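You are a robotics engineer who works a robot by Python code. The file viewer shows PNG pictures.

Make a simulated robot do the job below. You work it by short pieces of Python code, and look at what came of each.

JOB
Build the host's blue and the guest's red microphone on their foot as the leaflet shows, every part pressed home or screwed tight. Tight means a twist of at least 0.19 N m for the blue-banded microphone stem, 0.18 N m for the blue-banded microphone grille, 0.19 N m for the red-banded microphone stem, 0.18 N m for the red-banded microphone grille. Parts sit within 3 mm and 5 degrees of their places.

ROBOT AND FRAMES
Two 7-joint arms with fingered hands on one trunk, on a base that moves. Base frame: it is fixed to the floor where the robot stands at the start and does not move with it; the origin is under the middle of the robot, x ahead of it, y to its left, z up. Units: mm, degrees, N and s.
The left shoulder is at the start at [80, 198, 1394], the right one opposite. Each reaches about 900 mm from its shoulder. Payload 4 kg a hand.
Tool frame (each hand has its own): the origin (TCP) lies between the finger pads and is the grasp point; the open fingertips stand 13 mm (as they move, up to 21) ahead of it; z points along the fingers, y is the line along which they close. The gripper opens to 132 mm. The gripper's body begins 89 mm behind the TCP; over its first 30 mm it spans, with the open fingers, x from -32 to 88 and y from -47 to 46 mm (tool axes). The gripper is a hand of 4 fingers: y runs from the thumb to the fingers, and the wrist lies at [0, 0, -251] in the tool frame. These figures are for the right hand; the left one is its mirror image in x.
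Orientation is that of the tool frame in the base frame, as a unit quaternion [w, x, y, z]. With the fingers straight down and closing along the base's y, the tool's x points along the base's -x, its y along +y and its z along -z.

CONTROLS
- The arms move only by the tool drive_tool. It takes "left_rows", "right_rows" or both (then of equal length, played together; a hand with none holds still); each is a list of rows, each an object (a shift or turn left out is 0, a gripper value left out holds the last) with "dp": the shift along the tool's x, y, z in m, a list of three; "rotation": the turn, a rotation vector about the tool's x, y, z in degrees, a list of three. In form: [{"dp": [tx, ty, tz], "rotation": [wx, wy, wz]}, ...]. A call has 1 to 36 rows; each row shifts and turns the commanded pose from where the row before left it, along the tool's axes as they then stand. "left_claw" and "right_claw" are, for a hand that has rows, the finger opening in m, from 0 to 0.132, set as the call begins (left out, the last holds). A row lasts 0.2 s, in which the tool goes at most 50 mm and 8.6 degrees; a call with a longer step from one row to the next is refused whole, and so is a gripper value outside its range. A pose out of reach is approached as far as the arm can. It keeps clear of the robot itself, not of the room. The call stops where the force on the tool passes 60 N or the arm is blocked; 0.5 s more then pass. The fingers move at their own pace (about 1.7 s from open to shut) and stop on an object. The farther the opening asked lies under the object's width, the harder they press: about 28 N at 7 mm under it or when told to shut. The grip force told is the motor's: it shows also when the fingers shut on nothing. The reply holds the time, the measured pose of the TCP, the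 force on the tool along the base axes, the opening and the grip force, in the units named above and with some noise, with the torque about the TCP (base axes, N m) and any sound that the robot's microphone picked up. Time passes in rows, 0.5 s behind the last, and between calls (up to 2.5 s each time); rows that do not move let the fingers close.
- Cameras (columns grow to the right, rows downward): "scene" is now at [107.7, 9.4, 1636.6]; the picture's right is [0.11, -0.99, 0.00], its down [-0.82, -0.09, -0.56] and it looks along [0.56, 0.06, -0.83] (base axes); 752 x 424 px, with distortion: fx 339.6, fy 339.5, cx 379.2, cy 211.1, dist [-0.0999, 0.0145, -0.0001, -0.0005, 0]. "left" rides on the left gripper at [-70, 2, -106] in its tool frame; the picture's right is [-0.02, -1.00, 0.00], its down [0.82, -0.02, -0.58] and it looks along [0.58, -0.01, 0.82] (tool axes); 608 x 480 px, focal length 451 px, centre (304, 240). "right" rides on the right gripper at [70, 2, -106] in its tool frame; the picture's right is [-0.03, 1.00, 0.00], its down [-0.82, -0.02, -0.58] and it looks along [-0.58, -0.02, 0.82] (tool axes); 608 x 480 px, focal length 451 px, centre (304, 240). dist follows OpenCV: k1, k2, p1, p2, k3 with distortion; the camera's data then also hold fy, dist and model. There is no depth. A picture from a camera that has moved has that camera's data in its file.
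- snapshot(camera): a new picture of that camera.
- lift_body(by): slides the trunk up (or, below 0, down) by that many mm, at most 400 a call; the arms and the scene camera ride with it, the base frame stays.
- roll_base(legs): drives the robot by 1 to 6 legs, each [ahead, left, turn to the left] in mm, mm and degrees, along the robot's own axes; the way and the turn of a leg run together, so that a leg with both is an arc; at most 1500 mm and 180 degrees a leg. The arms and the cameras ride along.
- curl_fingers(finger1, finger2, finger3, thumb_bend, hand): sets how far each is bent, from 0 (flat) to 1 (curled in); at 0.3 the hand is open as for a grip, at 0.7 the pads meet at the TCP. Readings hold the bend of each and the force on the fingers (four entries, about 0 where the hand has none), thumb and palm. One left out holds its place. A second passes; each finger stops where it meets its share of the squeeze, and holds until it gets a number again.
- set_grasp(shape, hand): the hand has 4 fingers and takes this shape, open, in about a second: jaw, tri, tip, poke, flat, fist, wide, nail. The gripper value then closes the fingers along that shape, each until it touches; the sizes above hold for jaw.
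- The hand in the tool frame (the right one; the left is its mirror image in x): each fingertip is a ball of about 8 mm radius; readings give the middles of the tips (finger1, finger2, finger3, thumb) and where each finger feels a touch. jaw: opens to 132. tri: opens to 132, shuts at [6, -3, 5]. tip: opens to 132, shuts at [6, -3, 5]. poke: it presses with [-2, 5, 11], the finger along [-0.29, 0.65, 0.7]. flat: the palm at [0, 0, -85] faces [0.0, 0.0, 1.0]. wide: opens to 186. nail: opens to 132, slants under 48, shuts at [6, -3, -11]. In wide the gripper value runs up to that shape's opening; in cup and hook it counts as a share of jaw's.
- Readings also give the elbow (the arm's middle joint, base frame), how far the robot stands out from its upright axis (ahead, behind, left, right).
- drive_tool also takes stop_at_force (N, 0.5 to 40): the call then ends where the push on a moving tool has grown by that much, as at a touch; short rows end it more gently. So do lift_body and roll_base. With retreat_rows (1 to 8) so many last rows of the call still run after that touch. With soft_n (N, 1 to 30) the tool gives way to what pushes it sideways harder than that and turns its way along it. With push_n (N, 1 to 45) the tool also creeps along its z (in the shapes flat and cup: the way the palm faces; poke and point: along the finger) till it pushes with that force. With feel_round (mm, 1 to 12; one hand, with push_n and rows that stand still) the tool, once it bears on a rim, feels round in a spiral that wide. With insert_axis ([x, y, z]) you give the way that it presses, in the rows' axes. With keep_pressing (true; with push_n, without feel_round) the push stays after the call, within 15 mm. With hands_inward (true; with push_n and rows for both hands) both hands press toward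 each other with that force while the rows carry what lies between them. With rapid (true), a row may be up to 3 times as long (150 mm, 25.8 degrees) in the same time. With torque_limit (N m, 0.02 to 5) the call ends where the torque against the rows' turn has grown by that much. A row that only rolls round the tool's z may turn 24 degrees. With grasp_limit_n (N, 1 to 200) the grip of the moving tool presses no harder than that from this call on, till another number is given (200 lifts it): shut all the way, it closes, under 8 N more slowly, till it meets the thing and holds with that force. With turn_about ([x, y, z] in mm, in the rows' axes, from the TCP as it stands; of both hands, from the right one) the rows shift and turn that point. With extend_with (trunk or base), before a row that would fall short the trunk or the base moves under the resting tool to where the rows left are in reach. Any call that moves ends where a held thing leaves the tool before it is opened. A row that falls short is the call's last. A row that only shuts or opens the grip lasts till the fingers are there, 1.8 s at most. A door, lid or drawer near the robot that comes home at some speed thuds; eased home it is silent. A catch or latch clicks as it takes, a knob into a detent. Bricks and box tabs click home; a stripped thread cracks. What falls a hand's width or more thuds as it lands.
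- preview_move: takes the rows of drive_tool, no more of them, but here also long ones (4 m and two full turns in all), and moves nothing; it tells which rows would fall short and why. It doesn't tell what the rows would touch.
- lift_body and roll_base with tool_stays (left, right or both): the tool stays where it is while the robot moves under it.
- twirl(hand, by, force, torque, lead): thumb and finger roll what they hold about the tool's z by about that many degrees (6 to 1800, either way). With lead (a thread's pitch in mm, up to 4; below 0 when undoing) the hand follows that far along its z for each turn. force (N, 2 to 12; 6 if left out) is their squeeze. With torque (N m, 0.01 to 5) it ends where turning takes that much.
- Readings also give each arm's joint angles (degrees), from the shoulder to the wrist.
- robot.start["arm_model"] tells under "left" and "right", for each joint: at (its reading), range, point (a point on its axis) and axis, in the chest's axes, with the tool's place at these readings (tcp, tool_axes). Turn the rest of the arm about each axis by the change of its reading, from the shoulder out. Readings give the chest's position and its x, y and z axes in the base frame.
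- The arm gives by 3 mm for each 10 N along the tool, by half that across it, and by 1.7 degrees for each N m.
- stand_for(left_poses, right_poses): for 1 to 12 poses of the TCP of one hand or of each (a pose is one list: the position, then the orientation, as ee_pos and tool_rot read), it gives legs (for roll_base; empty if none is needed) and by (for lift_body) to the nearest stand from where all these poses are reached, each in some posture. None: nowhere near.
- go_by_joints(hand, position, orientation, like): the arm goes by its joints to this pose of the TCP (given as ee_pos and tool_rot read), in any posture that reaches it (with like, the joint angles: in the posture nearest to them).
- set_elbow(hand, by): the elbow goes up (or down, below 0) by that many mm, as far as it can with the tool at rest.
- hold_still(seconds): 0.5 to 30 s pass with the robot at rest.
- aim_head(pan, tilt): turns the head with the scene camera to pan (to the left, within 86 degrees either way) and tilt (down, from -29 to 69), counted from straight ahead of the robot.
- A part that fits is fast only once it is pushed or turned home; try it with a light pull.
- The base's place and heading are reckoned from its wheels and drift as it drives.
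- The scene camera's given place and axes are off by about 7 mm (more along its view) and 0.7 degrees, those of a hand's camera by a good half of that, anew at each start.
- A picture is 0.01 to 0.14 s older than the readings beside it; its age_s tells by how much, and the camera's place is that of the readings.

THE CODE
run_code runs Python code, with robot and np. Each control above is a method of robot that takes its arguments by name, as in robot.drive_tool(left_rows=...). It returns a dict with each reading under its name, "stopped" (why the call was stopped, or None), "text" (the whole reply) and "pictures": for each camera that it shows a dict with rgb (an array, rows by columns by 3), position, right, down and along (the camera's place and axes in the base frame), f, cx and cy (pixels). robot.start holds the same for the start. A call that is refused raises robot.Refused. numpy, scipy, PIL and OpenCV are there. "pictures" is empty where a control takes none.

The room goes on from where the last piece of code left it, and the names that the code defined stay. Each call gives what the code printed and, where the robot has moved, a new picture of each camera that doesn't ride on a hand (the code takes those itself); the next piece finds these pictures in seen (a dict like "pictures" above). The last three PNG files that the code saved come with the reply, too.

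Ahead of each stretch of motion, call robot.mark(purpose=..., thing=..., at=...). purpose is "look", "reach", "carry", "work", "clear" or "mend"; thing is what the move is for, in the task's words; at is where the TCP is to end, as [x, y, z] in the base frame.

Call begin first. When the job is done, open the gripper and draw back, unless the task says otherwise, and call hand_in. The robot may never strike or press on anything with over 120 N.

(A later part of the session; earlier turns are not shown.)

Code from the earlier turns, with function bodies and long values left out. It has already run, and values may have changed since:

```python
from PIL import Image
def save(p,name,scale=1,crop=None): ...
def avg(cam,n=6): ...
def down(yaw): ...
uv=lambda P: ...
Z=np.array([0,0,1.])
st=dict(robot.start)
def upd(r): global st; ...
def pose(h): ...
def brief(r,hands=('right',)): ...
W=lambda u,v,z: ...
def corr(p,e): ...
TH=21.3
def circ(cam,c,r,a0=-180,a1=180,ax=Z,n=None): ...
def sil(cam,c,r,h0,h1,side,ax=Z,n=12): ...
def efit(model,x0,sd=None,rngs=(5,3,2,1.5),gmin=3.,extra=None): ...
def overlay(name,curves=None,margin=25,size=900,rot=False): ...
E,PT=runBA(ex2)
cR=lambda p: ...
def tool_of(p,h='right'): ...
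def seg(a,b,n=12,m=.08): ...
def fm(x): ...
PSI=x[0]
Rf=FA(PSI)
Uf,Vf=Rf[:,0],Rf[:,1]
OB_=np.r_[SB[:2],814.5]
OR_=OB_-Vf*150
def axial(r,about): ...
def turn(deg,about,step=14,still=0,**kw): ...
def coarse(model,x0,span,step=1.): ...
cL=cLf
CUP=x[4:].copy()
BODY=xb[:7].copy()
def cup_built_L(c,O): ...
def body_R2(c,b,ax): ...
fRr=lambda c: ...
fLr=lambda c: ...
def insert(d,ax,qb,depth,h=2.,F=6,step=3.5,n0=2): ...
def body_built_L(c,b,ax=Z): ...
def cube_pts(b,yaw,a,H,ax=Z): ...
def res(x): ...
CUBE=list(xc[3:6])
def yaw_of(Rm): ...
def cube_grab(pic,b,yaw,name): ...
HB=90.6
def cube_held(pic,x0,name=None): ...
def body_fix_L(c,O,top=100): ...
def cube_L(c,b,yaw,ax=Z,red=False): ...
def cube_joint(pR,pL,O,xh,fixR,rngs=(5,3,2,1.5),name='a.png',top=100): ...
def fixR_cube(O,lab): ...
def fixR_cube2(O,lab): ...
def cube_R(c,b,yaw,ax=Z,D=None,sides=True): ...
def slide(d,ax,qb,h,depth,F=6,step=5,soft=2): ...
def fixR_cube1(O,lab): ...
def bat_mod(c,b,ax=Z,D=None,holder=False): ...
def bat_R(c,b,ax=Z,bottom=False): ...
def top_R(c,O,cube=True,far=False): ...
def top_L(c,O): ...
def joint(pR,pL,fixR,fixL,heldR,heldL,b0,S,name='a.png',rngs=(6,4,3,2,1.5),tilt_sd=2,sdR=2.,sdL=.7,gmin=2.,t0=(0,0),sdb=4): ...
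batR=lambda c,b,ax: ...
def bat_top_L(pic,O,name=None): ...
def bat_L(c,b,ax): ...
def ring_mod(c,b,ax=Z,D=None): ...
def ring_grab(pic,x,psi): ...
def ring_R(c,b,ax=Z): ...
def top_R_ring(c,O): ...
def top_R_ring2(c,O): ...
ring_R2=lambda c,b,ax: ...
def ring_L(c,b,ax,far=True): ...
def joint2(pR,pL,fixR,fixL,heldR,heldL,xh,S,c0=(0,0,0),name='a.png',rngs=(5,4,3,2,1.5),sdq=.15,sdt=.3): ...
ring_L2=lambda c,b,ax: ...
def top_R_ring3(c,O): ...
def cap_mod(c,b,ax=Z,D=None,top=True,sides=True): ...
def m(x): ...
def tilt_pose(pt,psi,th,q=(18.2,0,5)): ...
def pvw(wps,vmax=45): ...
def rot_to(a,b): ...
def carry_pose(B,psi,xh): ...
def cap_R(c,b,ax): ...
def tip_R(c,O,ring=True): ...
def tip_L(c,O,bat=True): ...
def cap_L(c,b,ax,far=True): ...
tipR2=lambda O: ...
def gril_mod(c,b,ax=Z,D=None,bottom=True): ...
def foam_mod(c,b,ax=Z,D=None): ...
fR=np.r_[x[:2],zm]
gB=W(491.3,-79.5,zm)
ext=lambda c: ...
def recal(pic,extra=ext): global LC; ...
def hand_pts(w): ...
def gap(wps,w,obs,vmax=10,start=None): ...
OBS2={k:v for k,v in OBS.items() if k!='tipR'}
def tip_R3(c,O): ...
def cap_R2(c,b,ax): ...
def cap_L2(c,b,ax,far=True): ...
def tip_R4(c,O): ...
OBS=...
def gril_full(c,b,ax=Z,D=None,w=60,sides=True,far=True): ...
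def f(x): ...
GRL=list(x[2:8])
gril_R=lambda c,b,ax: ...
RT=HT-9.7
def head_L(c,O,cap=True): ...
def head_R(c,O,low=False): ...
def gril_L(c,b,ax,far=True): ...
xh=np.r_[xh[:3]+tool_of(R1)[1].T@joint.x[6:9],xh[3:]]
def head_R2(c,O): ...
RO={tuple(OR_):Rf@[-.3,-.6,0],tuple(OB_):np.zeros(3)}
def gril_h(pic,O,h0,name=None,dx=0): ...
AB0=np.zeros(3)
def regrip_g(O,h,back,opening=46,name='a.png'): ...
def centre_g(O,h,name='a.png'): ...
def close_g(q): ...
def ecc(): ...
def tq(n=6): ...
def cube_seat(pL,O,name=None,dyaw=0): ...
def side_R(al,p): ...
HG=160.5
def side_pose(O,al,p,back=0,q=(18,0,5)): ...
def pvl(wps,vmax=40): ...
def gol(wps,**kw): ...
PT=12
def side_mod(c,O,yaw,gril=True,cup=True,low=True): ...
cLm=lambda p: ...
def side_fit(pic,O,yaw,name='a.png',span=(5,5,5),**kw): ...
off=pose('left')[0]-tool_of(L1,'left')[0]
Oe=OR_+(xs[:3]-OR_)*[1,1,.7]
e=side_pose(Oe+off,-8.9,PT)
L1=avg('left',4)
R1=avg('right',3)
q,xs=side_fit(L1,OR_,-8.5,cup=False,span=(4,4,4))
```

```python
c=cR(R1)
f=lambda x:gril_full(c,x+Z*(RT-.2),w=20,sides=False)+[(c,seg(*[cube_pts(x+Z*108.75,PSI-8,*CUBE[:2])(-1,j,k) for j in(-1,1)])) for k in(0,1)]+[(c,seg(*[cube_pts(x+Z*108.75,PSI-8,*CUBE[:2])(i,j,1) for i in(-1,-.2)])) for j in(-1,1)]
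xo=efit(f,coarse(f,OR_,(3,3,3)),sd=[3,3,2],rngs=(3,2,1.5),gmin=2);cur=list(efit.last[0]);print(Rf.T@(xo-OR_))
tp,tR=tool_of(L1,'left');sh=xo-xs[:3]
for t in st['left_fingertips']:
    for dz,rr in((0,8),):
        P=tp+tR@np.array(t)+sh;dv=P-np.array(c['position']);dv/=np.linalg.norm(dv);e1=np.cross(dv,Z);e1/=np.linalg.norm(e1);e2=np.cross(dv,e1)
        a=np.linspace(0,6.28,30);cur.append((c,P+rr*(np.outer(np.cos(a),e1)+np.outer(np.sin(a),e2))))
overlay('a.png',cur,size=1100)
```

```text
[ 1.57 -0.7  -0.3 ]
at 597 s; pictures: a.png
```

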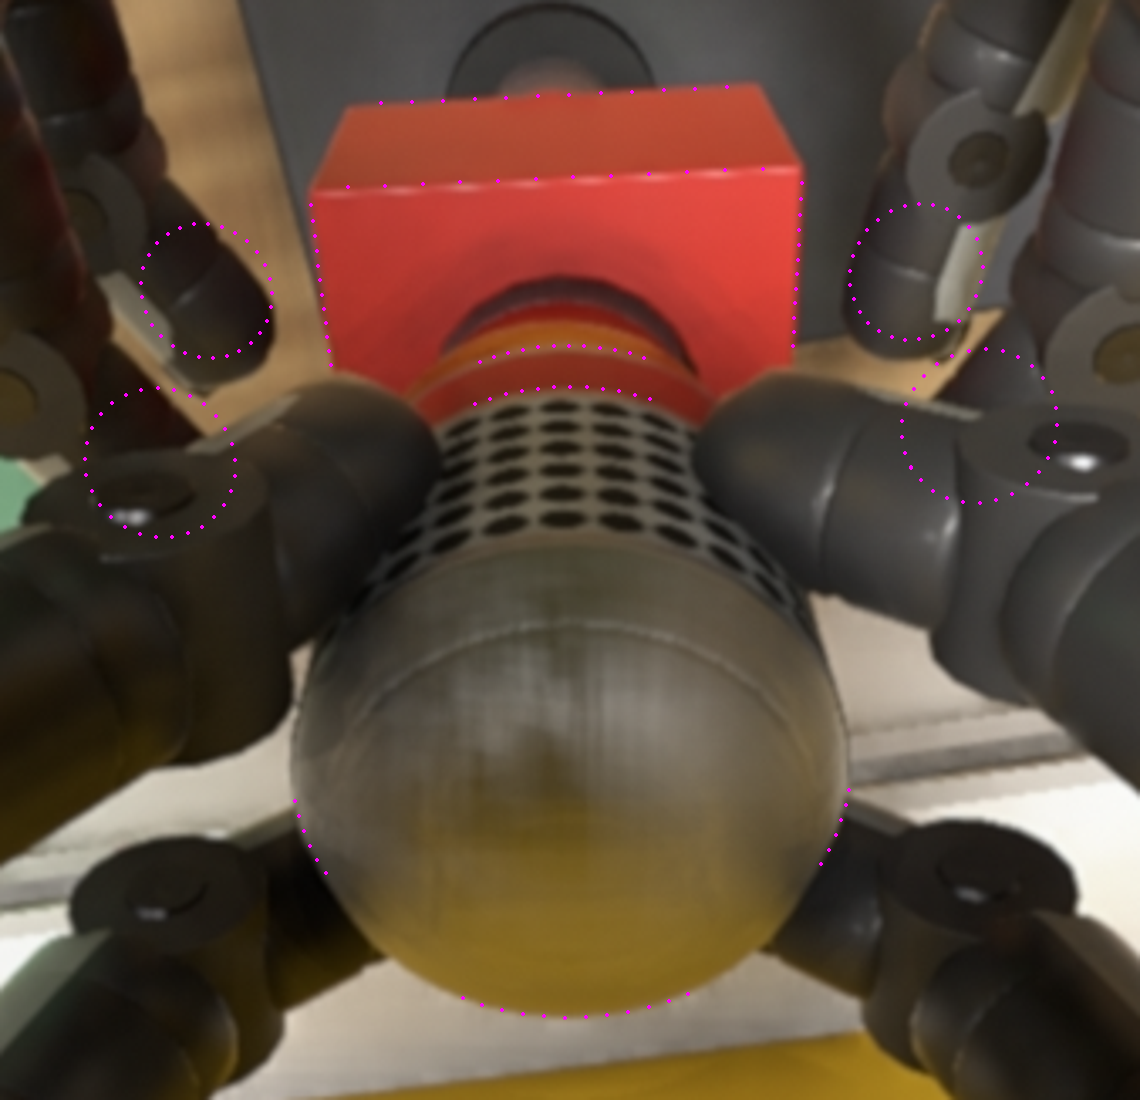

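```python
robot.mark(purpose='work',thing='red microphone body',at=list(pose('left')[0]))
r=upd(robot.drive_tool(left_rows=[{'dp':[1.6e-3,0,0]}]+[{'dp':[0,0,0]}]*9,left_claw=0.0,grasp_limit_n=200));brief(r,('left','right'));print(r['left_finger forces'],r['left_fingertips'],r['left_touch'],r.get('left_mean force'),r.get('right_mean force'))
L1=avg('left',3);R1=avg('right',3);save(R1,'b.png',1.5);Image.fromarray(L1['rgb']).rotate(180).resize((1216,960),Image.LANCZOS).save('a.png')
```

```text
t=599.1 stop=None
 left p=[725.8 370.3 960.2] z=[ 95.6  21.2 -20.4] yaw=-167.0 F=[3.5, 1.1, 0.2] T=[-0.04, 0.08, 0.08] w=39.2 g=28.4 q=[-48, 25, -12, 64, -93, -16, 14]
 right p=[ 729.6  370.4 1025.3] z=[   0.5   -0.6 -100. ] yaw=11.4 F=[-3.5, -1.3, 1.6] T=[0.02, 0.03, -0.03] w=21.5 g=28.1 q=[7, 20, 28, 66, 117, 152, 55]
  left joints allow a turn about the tool's z of: [190.0, -160.0]
[25.8, 23.8, 24.6, 0.1, 25.8, 0.0] [[-17.6, 32.8, 5.1], [17.9, 20.4, 5.0], [17.9, -18.8, 4.5], [-18.0, -29.0, 4.1]] [[-18.3, 27.4, 3.4], [17.9, 16.4, 2.3], [17.9, -13.1, 4.1], [-18.4, -24.6, 4.5]] [0.83, 0.16, 0.06] [-2.54, -0.99, 0.66]
at 599 s; pictures: scene, b.png, a.png
```

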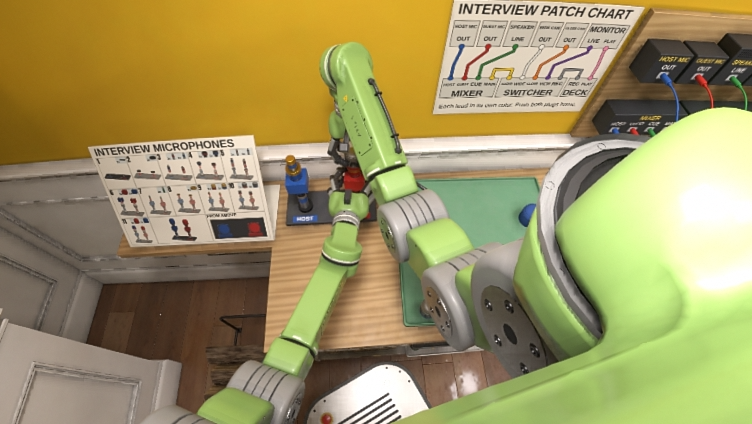

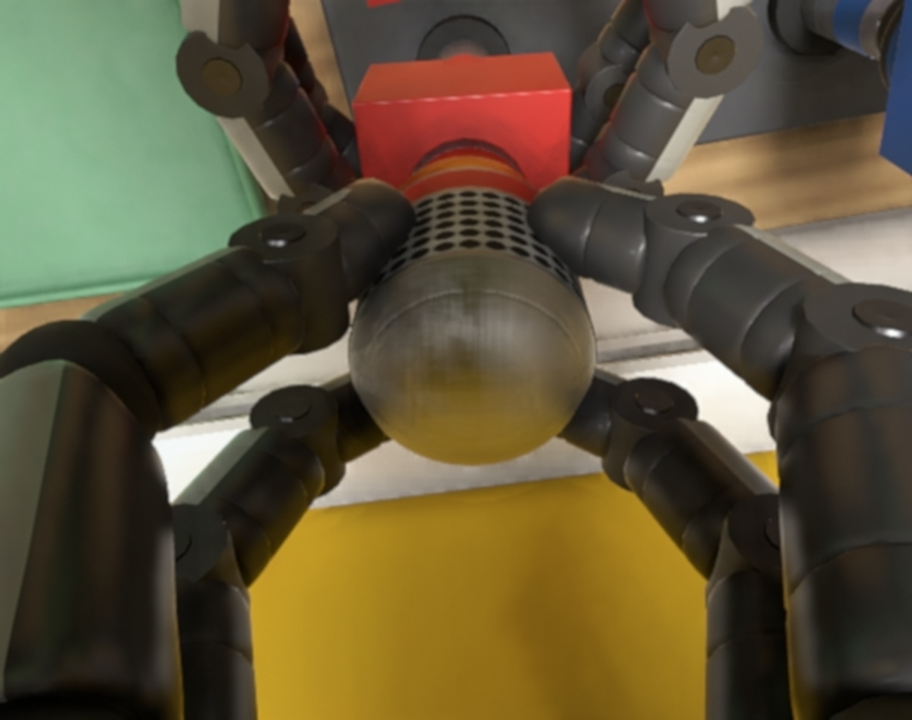

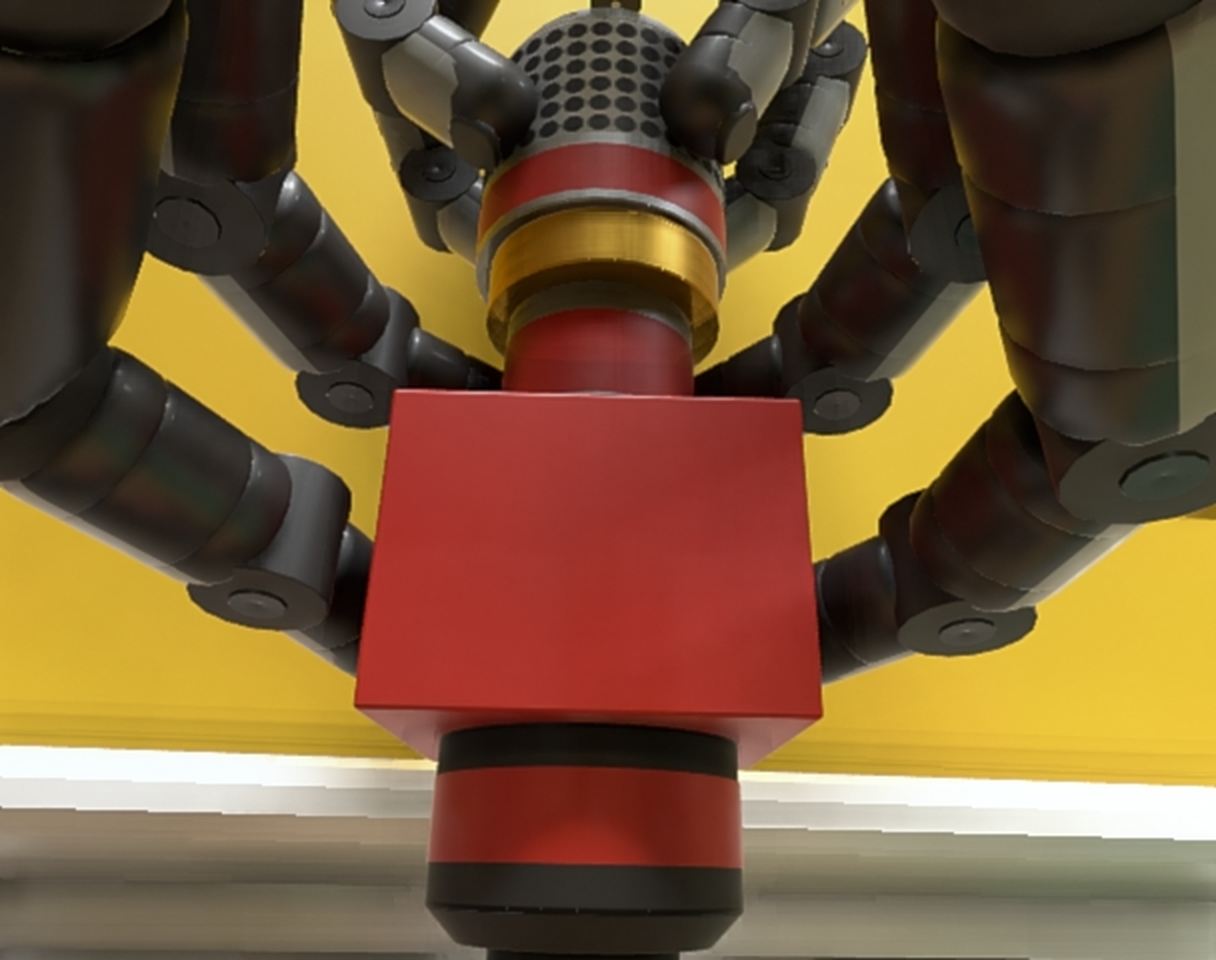

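```python
import inspect
print({k:v for k,v in st.items() if k not in ('text',)})
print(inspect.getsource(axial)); print(AB0)
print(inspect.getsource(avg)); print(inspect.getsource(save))
from PIL import Image
for c,n in (('scene','a.png'),('left','b.png'),('right','c.png')):
    p=avg(c,2); im=Image.fromarray(np.asarray(p['rgb']).astype(np.uint8)); im=im.resize((int(im.width*1.6),int(im.height*1.6)),Image.LANCZOS); im.save(n)
```

```text
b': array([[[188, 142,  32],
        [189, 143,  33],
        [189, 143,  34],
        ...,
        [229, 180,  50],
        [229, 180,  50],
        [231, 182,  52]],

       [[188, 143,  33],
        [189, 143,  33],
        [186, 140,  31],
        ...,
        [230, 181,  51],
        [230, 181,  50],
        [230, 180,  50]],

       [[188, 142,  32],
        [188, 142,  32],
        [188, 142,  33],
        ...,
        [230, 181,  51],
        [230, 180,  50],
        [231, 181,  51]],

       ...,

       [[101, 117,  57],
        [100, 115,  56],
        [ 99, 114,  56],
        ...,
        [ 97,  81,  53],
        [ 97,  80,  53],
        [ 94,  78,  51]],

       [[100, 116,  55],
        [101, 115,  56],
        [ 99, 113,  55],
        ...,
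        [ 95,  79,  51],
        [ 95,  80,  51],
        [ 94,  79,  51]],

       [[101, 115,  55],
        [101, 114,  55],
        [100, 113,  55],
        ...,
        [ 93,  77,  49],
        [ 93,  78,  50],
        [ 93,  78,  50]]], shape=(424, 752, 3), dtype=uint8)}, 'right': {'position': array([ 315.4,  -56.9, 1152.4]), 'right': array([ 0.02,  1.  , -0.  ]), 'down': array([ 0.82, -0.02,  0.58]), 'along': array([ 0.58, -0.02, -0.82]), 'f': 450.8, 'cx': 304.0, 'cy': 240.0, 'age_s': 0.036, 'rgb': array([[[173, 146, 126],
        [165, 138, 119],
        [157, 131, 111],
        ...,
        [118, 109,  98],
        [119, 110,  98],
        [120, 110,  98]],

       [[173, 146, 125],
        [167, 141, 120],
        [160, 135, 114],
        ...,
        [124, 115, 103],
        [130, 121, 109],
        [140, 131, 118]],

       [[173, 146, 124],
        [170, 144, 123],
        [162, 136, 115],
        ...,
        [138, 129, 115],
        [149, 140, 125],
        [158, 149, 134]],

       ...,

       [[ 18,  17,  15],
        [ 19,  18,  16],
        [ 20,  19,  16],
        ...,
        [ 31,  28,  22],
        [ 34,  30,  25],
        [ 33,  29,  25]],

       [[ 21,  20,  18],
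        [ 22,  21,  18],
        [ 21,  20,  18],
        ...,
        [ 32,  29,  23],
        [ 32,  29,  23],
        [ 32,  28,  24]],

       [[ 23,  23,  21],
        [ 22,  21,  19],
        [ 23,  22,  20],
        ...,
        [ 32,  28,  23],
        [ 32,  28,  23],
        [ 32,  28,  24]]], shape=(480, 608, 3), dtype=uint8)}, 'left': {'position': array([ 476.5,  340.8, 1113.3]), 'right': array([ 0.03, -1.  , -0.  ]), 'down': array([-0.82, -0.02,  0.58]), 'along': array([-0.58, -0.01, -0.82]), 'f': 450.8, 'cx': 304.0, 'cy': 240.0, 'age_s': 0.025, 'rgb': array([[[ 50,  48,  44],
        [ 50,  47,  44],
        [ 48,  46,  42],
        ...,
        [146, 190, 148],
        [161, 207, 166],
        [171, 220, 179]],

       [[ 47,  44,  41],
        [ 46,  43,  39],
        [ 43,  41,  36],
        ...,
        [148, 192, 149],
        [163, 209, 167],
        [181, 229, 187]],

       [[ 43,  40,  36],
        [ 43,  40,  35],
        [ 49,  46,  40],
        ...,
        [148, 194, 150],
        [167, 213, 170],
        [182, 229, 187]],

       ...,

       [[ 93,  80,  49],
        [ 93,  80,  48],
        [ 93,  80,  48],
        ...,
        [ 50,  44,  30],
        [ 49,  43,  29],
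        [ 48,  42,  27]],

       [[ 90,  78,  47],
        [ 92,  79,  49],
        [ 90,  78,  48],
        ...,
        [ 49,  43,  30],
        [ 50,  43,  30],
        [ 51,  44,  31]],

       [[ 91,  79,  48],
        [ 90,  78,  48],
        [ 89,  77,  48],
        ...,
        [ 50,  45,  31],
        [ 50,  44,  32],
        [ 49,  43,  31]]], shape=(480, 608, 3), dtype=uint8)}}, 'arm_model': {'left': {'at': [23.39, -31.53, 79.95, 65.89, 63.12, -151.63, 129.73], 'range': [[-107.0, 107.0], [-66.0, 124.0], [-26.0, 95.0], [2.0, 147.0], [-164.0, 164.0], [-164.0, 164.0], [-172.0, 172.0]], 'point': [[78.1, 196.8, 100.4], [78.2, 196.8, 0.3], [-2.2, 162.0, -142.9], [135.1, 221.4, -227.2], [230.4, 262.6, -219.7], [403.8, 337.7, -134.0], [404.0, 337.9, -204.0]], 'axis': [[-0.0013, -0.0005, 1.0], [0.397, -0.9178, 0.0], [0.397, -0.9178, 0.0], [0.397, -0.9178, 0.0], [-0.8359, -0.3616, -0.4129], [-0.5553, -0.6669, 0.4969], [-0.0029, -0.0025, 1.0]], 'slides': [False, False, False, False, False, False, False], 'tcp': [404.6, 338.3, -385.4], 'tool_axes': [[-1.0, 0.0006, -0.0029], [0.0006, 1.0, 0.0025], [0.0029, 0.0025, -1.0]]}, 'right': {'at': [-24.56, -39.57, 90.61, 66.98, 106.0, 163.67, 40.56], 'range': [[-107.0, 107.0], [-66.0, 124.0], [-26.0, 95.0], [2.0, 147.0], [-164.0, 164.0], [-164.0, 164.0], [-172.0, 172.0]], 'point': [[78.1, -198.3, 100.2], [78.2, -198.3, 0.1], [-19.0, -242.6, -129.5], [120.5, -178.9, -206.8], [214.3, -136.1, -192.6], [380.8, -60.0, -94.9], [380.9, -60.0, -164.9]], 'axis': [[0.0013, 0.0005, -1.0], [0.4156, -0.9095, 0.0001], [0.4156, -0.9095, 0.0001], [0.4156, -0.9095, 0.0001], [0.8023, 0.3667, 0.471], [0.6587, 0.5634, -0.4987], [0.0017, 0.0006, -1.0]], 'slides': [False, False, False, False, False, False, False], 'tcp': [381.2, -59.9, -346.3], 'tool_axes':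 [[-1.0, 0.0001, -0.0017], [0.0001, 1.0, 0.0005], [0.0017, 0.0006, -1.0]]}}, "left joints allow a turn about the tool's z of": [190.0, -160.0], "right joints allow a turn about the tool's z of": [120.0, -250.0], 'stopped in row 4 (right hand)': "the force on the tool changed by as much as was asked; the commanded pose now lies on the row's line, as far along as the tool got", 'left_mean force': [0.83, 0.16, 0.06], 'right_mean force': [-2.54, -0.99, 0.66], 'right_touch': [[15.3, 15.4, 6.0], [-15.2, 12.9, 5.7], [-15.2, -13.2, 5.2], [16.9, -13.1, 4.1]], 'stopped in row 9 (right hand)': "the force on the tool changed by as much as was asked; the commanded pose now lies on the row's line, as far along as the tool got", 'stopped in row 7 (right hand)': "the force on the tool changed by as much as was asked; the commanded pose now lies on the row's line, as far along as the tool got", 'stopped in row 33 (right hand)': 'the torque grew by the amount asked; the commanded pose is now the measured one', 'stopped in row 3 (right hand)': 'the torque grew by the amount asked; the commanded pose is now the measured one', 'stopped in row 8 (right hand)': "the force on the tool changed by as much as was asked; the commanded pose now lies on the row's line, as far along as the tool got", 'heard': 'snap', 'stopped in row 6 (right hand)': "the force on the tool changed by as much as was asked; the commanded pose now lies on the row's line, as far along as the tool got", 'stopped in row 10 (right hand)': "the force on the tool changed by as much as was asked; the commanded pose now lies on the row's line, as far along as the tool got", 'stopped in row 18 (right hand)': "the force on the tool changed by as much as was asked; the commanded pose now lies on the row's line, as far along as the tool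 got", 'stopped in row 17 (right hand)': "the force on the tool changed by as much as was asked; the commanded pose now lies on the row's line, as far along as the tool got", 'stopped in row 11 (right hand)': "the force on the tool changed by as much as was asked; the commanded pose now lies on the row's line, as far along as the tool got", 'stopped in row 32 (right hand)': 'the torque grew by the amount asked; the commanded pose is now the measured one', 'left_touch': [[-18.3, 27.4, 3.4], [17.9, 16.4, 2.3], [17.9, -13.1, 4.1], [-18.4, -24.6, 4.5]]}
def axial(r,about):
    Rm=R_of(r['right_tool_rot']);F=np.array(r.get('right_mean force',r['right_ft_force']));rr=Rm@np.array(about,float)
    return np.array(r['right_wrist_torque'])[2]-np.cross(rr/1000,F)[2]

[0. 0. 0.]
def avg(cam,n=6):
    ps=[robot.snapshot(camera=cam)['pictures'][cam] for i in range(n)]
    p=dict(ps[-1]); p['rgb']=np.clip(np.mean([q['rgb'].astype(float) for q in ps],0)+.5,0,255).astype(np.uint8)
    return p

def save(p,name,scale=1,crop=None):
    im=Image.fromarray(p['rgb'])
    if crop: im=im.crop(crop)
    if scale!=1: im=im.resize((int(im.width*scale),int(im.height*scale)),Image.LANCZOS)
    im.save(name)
at 599 s; pictures: a.png, b.png, c.png
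```

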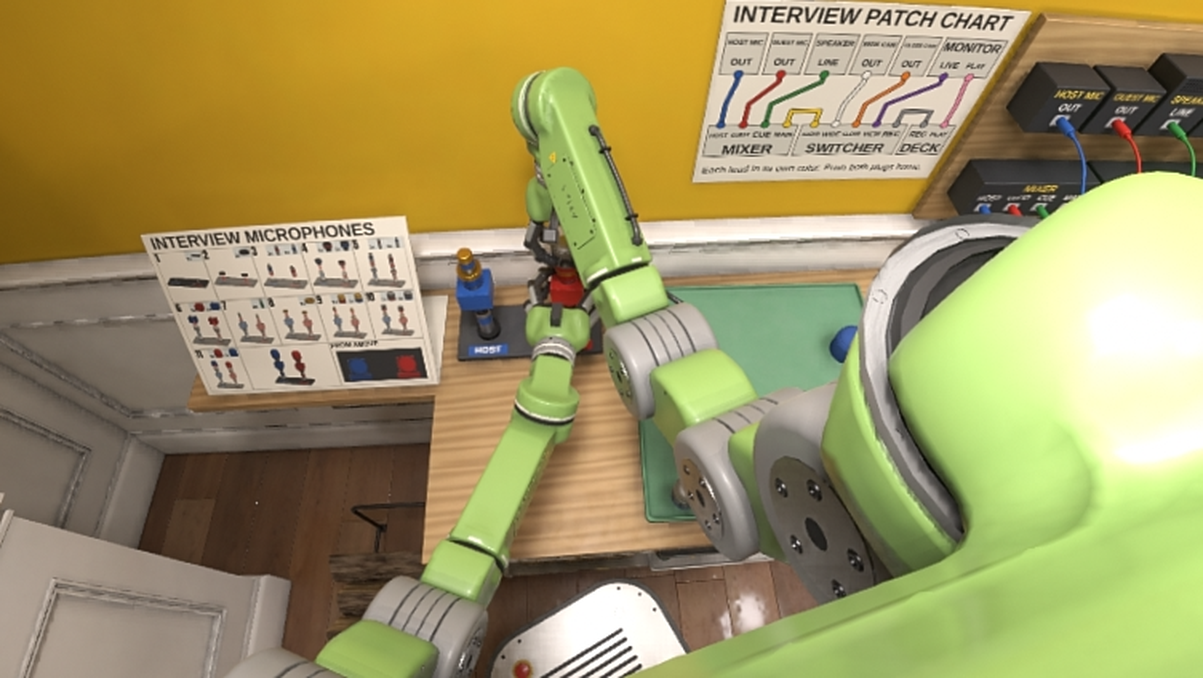

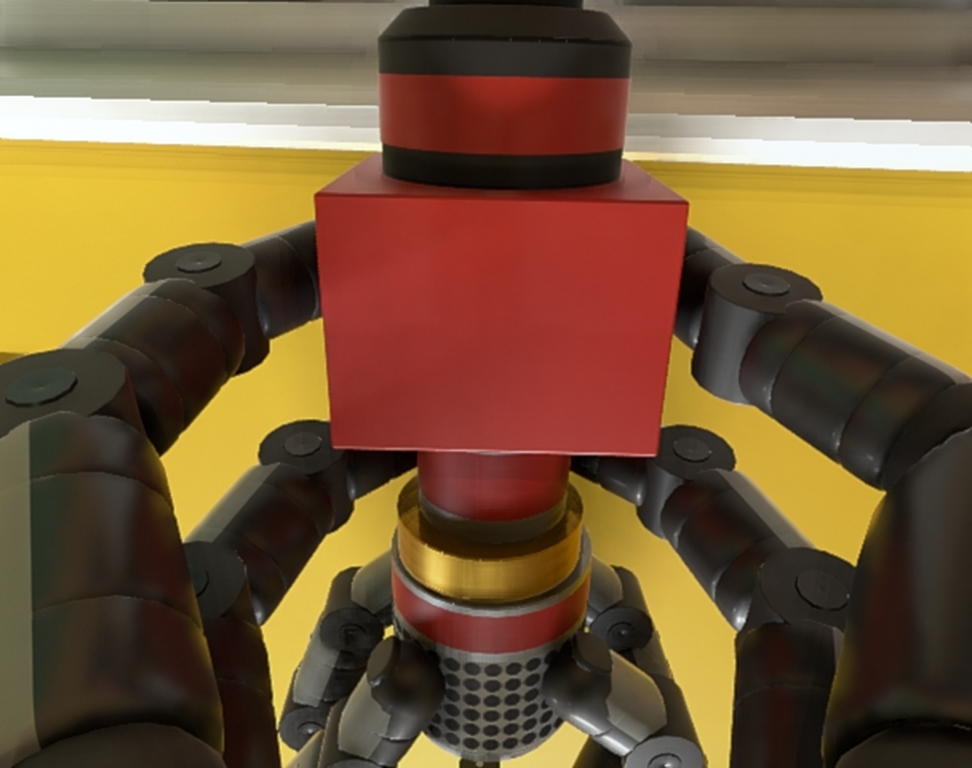

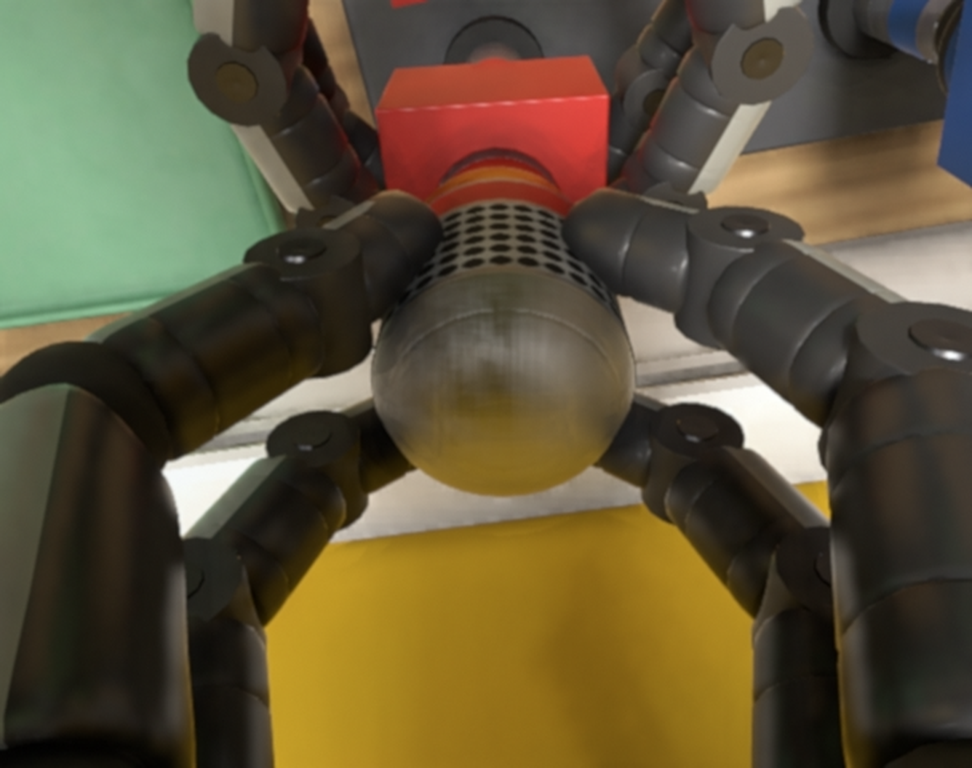

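```python
robot.mark(purpose='work',thing='red-banded microphone grille',at=[729.6,370.4,1025.3])
print(st['right_wrist_torque'],st['left_wrist_torque'],st['left_ft_force'])
r=turn(7.5,AB0,step=1.5,still=2,push_n=2.5,torque_limit=.3)
print(r['left_wrist_torque'],r['left_ft_force'],r.get('left_mean force'),r['left_finger forces'])
```

```text
[0.02, 0.03, -0.03] [-0.04, 0.08, 0.08] [3.5, 1.1, 0.2]
t=601.8 stop=None
 right p=[ 729.3  370.3 1025.2] z=[   0.6   -0.2 -100. ] yaw=4.1 F=[-3.6, -1.2, 1.9] T=[-0.07, 0.01, 0.1] w=21.5 g=28.3 q=[7, 21, 27, 67, 116, 152, 62]
  right joints allow a turn about the tool's z of: [120.0, -250.0]
  axial torque 0.100 axis at [ 729.3  370.3 1025.2] [30.8, 30.8, 30.0, 0.0, 34.9, 0.1]
[0.02, 0.09, -0.07] [5.1, 0.2, 0.4] [5.36, 0.61, 0.0] [26.1, 23.1, 24.4, 0.0, 26.0, 0.0]
at 602 s; pictures: scene
```

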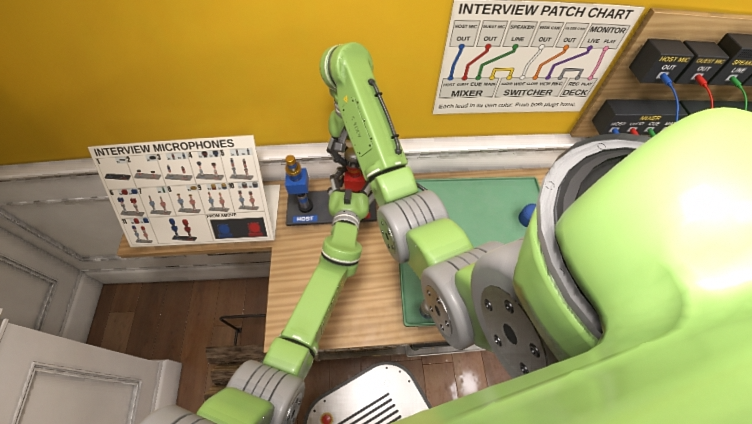

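```python
r=turn(9,AB0,step=1.5,still=2,push_n=2.5,torque_limit=.22)
print(r['left_wrist_torque'],r['left_ft_force'],r.get('left_mean force'),r['left_finger forces'],r['left_touch'],r['right_touch'])
```

```text
t=604.3 stop=None
 right p=[ 729.5  370.3 1025.2] z=[   0.2   -0.2 -100. ] yaw=-4.7 F=[-5.0, -1.5, 3.0] T=[-0.06, 0.0, 0.19] w=21.5 g=28.5 q=[7, 22, 25, 68, 115, 153, 69]
  right joints allow a turn about the tool's z of: [110.0, -260.0]
  axial torque 0.190 axis at [ 729.5  370.3 1025.2] [32.2, 30.2, 31.6, 0.1, 35.3, 0.0]
[-0.01, 0.16, -0.1] [5.2, -0.3, 1.0] [5.47, 0.49, -0.07] [25.8, 22.9, 24.1, 0.1, 26.4, 0.0] [[-17.6, 27.0, 3.7], [18.4, 14.1, 2.6], [18.0, -12.3, 4.2], [-17.5, -25.5, 3.6]] [[15.4, 15.1, 5.9], [-15.5, 13.0, 5.3], [-16.1, -13.3, 6.3], [15.6, -13.2, 4.3]]
at 604 s; pictures: scene
```

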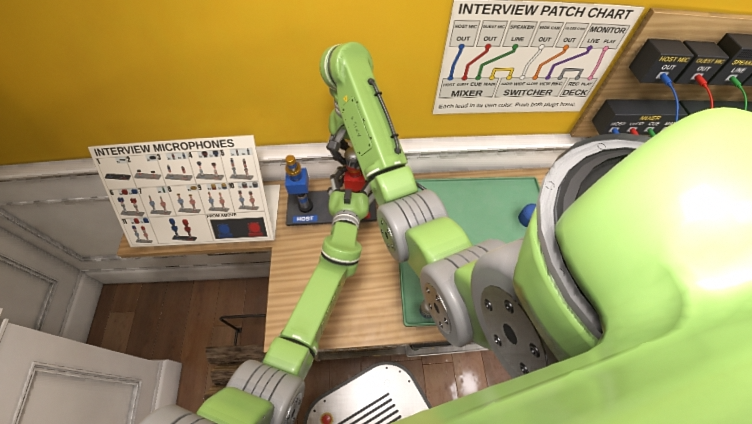

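```python
pL=avg('left',3)
out=side_fit(pL,OR_,-8.9)
print(out)
p,Rm=pose('left');print(p,Rm, np.degrees(np.arctan2(Rm[1,2],Rm[0,2]))-TH)
```

```text
seen [ 1.85 -0.18  1.24] cube yaw -6.408960956408299 grip point in left tool [16.53  0.2   2.73] n=139/151 med=0.46 in=0.63
(array([16.53,  0.2 ,  2.73]), array([731.39, 371.04, 815.74,  -6.41]))
[726.1 371.3 960.2] [[ 0.2   0.21  0.96]
 [ 0.05 -0.98  0.21]
 [ 0.98  0.   -0.21]] -9.144998357689834
at 604 s; pictures: a.png
```

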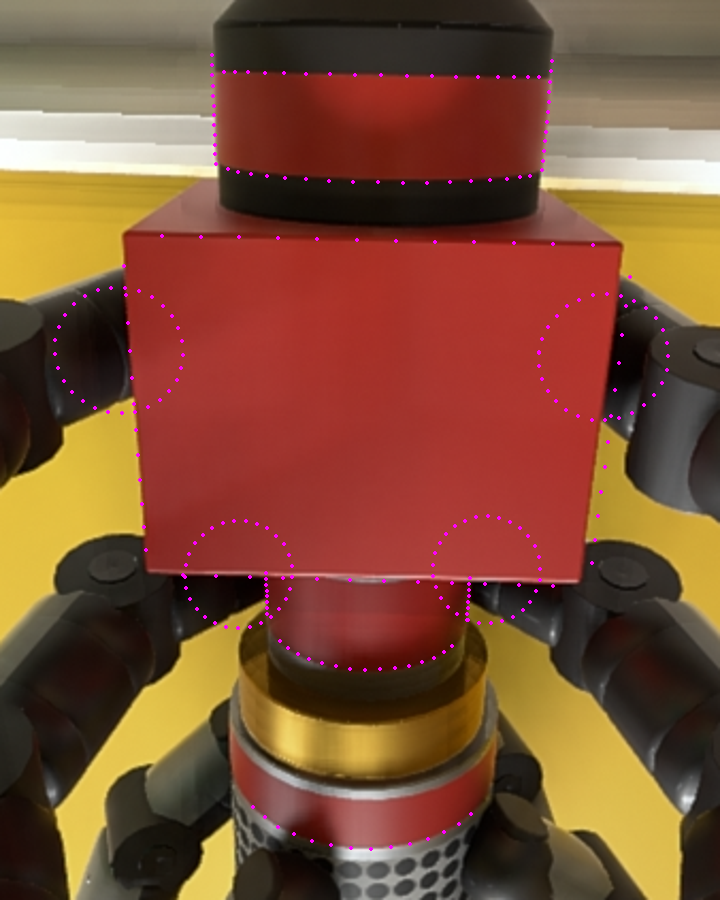

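```python
print(CUBE)
def cube_side(c,b,yaw):
    a,H,r=CUBE;P=cube_pts(b,PSI+yaw,a,H)
    return [(c,seg(P(-1,-1,0),P(-1,1,0))),(c,seg(P(-1,-1,1),P(-1,1,1)))]+[(c,seg(P(-1,j,0),P(-1,j,1))) for j in(1,-1)]+[(c,seg(P(-1,j,0),P(-1,j,0)+.6*(P(1,j,0)-P(-1,j,0)))) for j in(1,-1)]
c=cLm(pL)
for y0 in(-8,-11,-14):
    f=lambda x:cube_side(c,x[:3],x[3])
    x=coarse(f,np.r_[OR_+Z*110+Uf*2,y0],(3,3,3));x=efit(f,x,sd=[4,4,4,5],rngs=(12,8,5,3,2),gmin=2);print(Rf.T@(x[:3]-OR_),x[3],efit.q)
overlay('a.png',size=700)
```

```text
[np.float64(51.77235209854812), np.float64(39.172929499154016), np.float64(15.66846832427361)]
[  3.46  -1.18 110.27] -7.358838359889815 n=72/72 med=0.28 in=0.75
[  3.46  -1.18 110.27] -7.3624453522732765 n=72/72 med=0.28 in=0.75
[  3.46  -1.18 110.27] -7.363723633451633 n=72/72 med=0.28 in=0.75
at 604 s; pictures: a.png
```

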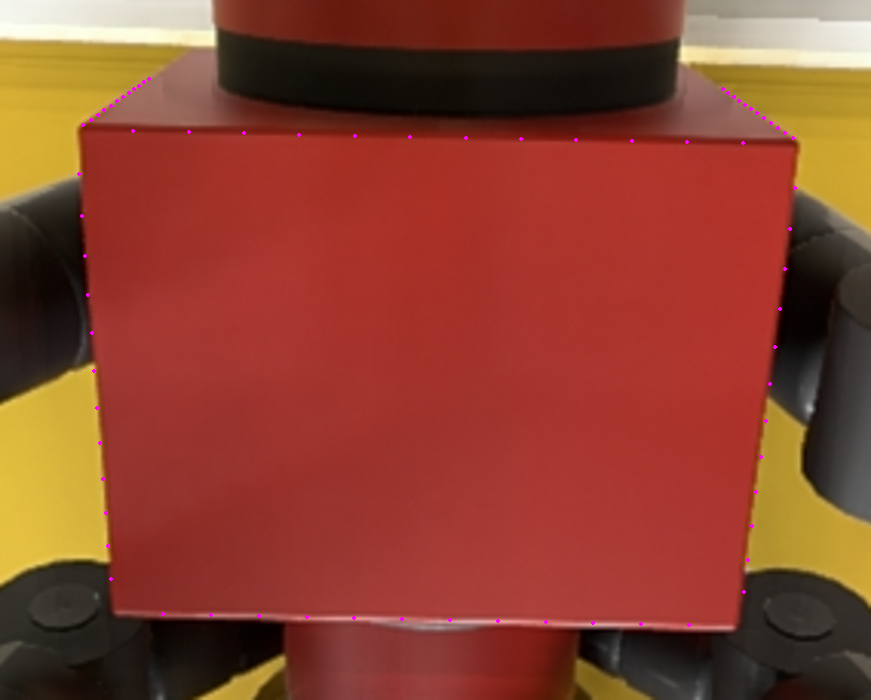

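```python
def turnL(deg,step=1.5,still=2,about=(18,.6,3.5),**kw):
    p,Rm=pose('left');n=int(np.ceil(abs(deg)/step));v=Rm.T@Z*deg/n
    rows=[{'dp':[0,0,0],'rotation':v.tolist()} for i in range(n)]+[{'dp':[0,0,0]}]*still
    r=upd(robot.drive_tool(left_rows=rows,turn_about=list(about),**kw));brief(r,('left','right'));print(r['left_finger forces'],r['right_finger forces']);return r
robot.mark(purpose='work',thing='red-banded microphone grille (turn the body against it, squaring the red cube)',at=[726.1,370.8,960.2])
r=turnL(7.5)
```

```text
t=606.2 stop=None
 left p=[726.8 368.8 961.4] z=[ 92.4  32.2 -20.8] yaw=-161.8 F=[6.1, 1.7, -0.1] T=[-0.03, 0.15, -0.24] w=38.5 g=28.3 q=[-51, 27, -12, 61, -86, -27, 16]
 right p=[ 729.5  370.3 1025.2] z=[   0.2   -0.4 -100. ] yaw=-4.6 F=[-5.9, -2.7, 3.3] T=[-0.04, 0.02, 0.21] w=21.6 g=27.9 q=[7, 22, 25, 68, 115, 153, 69]
  left joints allow a turn about the tool's z of: [190.0, -150.0]
[26.7, 22.5, 24.3, 0.0, 28.6, 0.0] [33.1, 31.0, 33.9, 0.0, 39.3, 0.0]
at 606 s; pictures: scene
```

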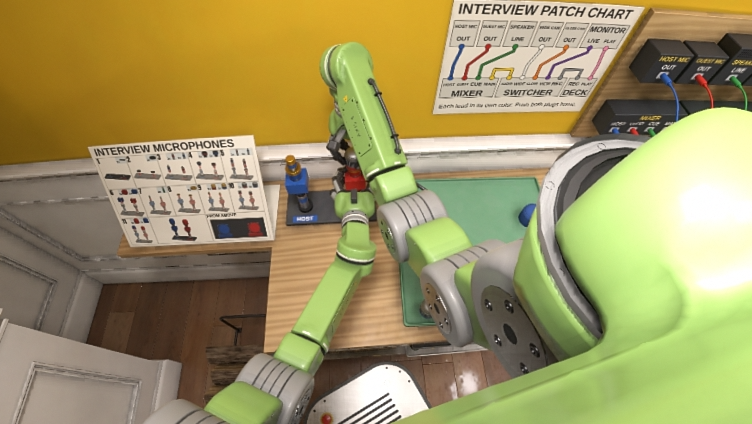

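```python
pL2=avg('left',3);c=cLm(pL2)
f=lambda x:cube_side(c,x[:3],x[3])
x=coarse(f,np.r_[OR_+Z*110+Uf*2,-1],(3,3,3));x=efit(f,x,sd=[4,4,4,5],rngs=(12,8,5,3,2),gmin=2);print(Rf.T@(x[:3]-OR_),x[3],efit.q)
overlay('a.png',size=600)
save(pL2,'b.png',1.3); pR=avg('right',3); save(pR,'c.png',1.3)
rr=robot.snapshot(camera='left');print({k:v for k,v in rr.items() if 'torque' in k or 'force' in k or 'touch' in k})
```

```text
[  4.74  -0.74 110.69] -1.6678604345014174 n=72/72 med=0.26 in=0.79
{}
at 606 s; pictures: a.png, b.png, c.png
```

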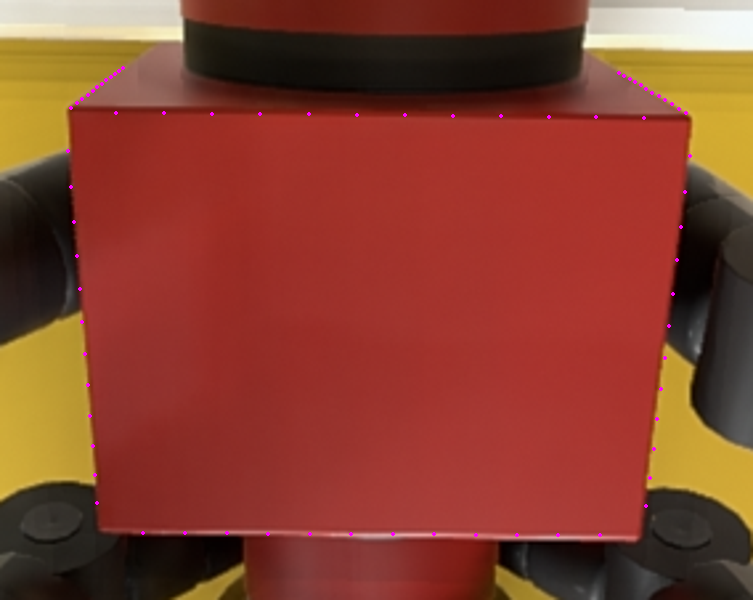

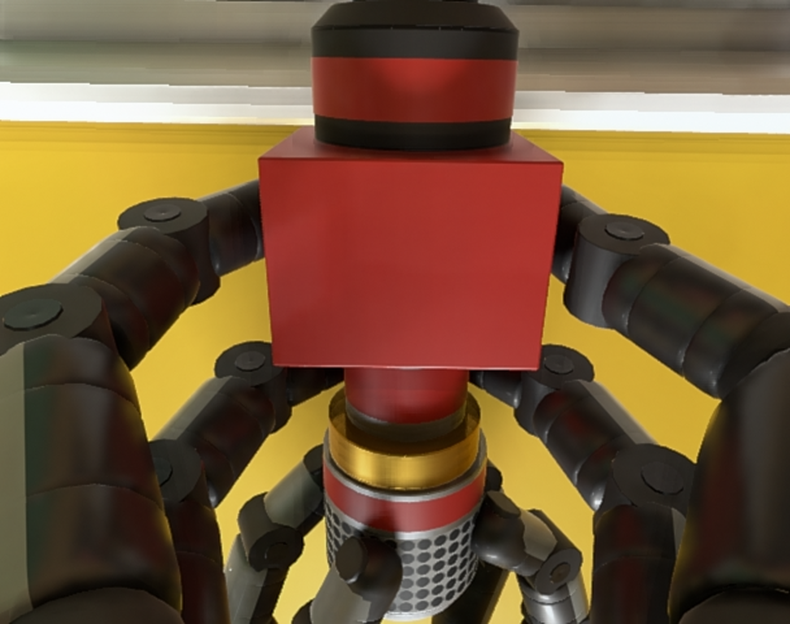

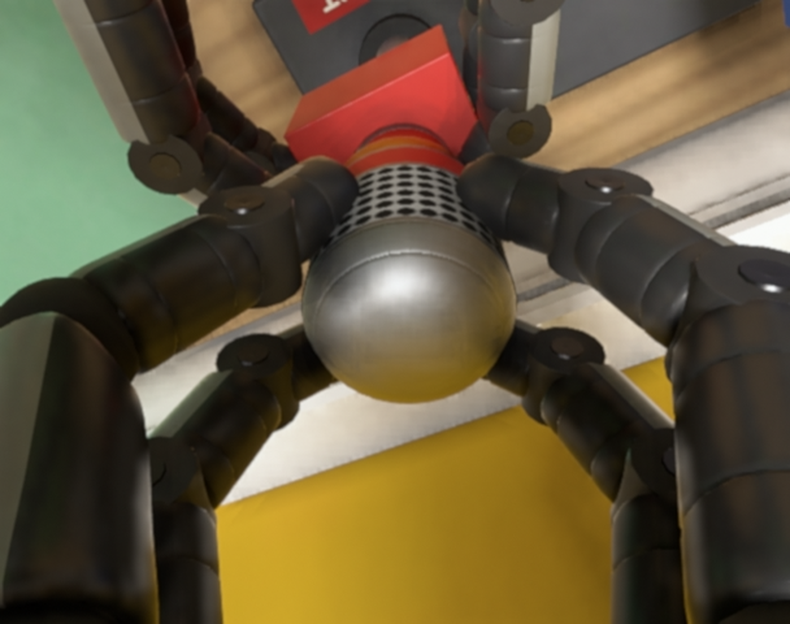

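```python
robot.mark(purpose='work',thing='red-banded microphone grille',at=[729.6,370.4,1025.3])
r=turn(7.5,AB0,step=1.5,still=2,torque_limit=.13)
print(r['left_wrist_torque'],r['left_ft_force'],r.get('left_mean force'),r['left_finger forces'],r['left_touch'],r['right_touch'])
```

```text
t=608.5 stop=None
 right p=[ 728.7  370.1 1025.2] z=[   0.4   -0.2 -100. ] yaw=-12.1 F=[-4.4, -3.6, 2.2] T=[-0.09, 0.02, 0.29] w=21.6 g=28.1 q=[7, 22, 24, 69, 115, 154, 76]
  right joints allow a turn about the tool's z of: [100.0, -270.0]
  axial torque 0.290 axis at [ 728.7  370.1 1025.2] [33.9, 30.9, 35.7, 0.0, 39.2, 0.1]
[-0.07, 0.19, -0.26] [6.4, 1.4, -0.1] [6.42, 1.92, -0.01] [27.0, 22.2, 24.3, 0.1, 28.4, 0.1] [[-18.2, 27.2, 4.3], [17.9, 14.0, 3.2], [17.6, -14.4, 4.1], [-18.2, -25.6, 4.2]] [[14.8, 14.8, 6.3], [-15.4, 13.5, 5.0], [-14.5, -12.8, 7.5], [15.7, -13.5, 4.3]]
at 608 s; pictures: scene
```

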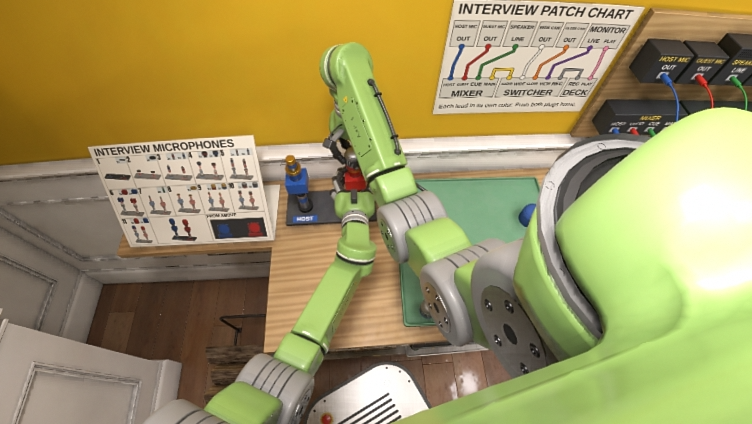

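```python
robot.mark(purpose='clear',thing='red-banded microphone grille',at=[728.7,370.1,1026])
p,Rm=pose('left');d=Rm.T@np.array([1.6,.5,0])/1000
r=upd(robot.drive_tool(left_rows=[{'dp':(d/2).tolist()}]*2+[{'dp':[0,0,0]}]*3,right_rows=[{'dp':[0,0,0]}]*5,right_claw=.052));brief(r,('left','right'));print(r.get('left_mean force'),r['left_finger forces'],r['right_finger forces'])
pL2=avg('left',3);c=cLm(pL2)
f=lambda x:cube_side(c,x[:3],x[3])
x=coarse(f,np.r_[OR_+Z*110+Uf*4,-1],(3,3,3));x=efit(f,x,sd=[4,4,4,5],rngs=(12,8,5,3,2),gmin=2);print(Rf.T@(x[:3]-OR_),x[3],efit.q)
save(pL2,'b.png',1.3)
```

```text
t=611.5 stop=None
 left p=[726.9 368.7 961. ] z=[ 92.2  32.6 -20.8] yaw=-160.9 F=[0.5, 1.4, 2.1] T=[-0.06, 0.16, -0.05] w=38.2 g=28.1 q=[-51, 28, -13, 60, -87, -28, 17]
 right p=[ 728.4  370.7 1025.6] z=[   0.4   -0.2 -100. ] yaw=-11.6 F=[0.0, 0.4, 0.4] T=[-0.01, -0.04, -0.02] w=52.7 g=0.1 q=[7, 22, 24, 69, 115, 154, 76]
  left joints allow a turn about the tool's z of: [190.0, -150.0] | right joints allow a turn about the tool's z of: [100.0, -270.0]
[1.22, 1.69, 1.87] [27.7, 21.3, 24.4, 0.0, 28.3, 0.0] [0.1, 0.0, 0.0, 0.0, 0.0, 0.0]
[  4.5    0.22 110.03] -0.8768066973423014 n=72/72 med=0.18 in=0.81
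at 612 s; pictures: scene, b.png
```

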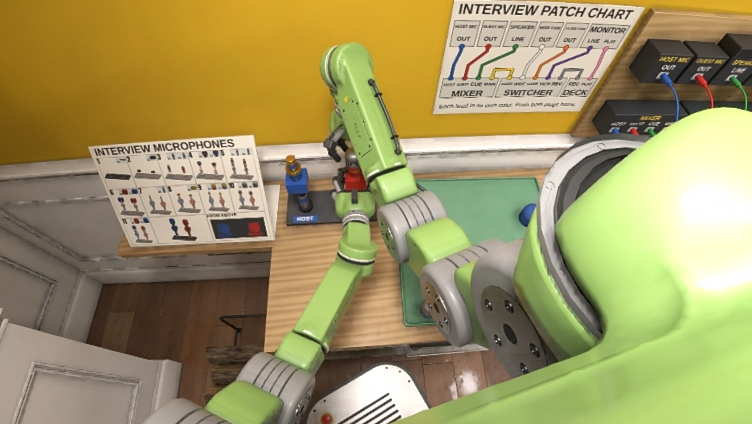

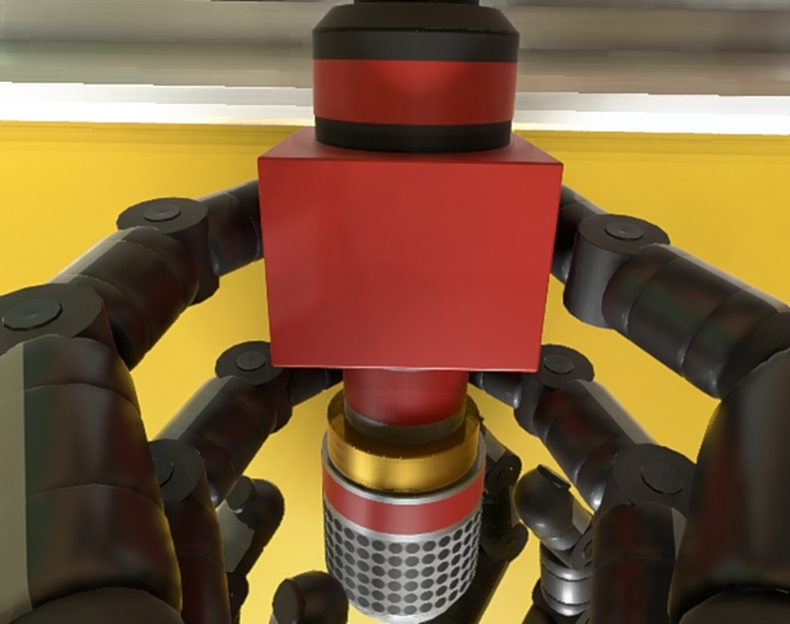

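```python
print({k:(uv(v[0]),v[1:]) for k,v in OBS.items()},{k:(uv(v[0]),v[1:]) for k,v in OBS2.items()},RO)
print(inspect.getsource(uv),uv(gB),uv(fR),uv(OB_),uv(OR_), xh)
p,Rm=pose('right')
pre=tilt_pose(gB+Z*(28+60),-4,-10);gr=tilt_pose(gB+Z*28,-4,-10)
print(uv(pre[0]),pre[0])
wR=[(p+Z*45,Rm),(W(740,40,1060),down(TH-20)),(W(620,-40,980),tilt_pose(gB,-6,-5)[1]),pre]
print(pvw(wR));print(pvw(wR+[gr]))
pl,Rl=pose('left')
wL=[side_pose(OR_,-2,12,70),side_pose(OR_+Vf*50,-1.5,12,125),side_pose(OB_,-.8,12,130)]
print(pvl(wL));print(pvl(wL+[side_pose(OB_,-.8,12,0)]))
```

```text
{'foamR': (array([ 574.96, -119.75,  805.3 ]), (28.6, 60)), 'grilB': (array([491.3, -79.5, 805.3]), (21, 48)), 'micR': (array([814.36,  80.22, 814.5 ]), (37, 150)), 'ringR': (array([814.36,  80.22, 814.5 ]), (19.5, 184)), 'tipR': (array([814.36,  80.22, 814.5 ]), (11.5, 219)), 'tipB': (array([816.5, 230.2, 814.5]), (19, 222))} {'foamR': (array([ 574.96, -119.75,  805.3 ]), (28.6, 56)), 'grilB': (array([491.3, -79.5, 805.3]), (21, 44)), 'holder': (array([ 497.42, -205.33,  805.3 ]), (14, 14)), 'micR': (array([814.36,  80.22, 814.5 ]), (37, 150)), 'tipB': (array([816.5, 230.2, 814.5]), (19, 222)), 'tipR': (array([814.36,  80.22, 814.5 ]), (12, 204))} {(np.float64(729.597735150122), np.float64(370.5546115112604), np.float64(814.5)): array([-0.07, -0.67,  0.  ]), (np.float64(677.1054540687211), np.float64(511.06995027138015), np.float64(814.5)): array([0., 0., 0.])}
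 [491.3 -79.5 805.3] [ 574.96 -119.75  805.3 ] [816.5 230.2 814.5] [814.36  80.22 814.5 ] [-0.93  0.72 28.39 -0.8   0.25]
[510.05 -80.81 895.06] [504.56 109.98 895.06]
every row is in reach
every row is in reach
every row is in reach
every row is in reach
at 612 s; pictures: scene
```

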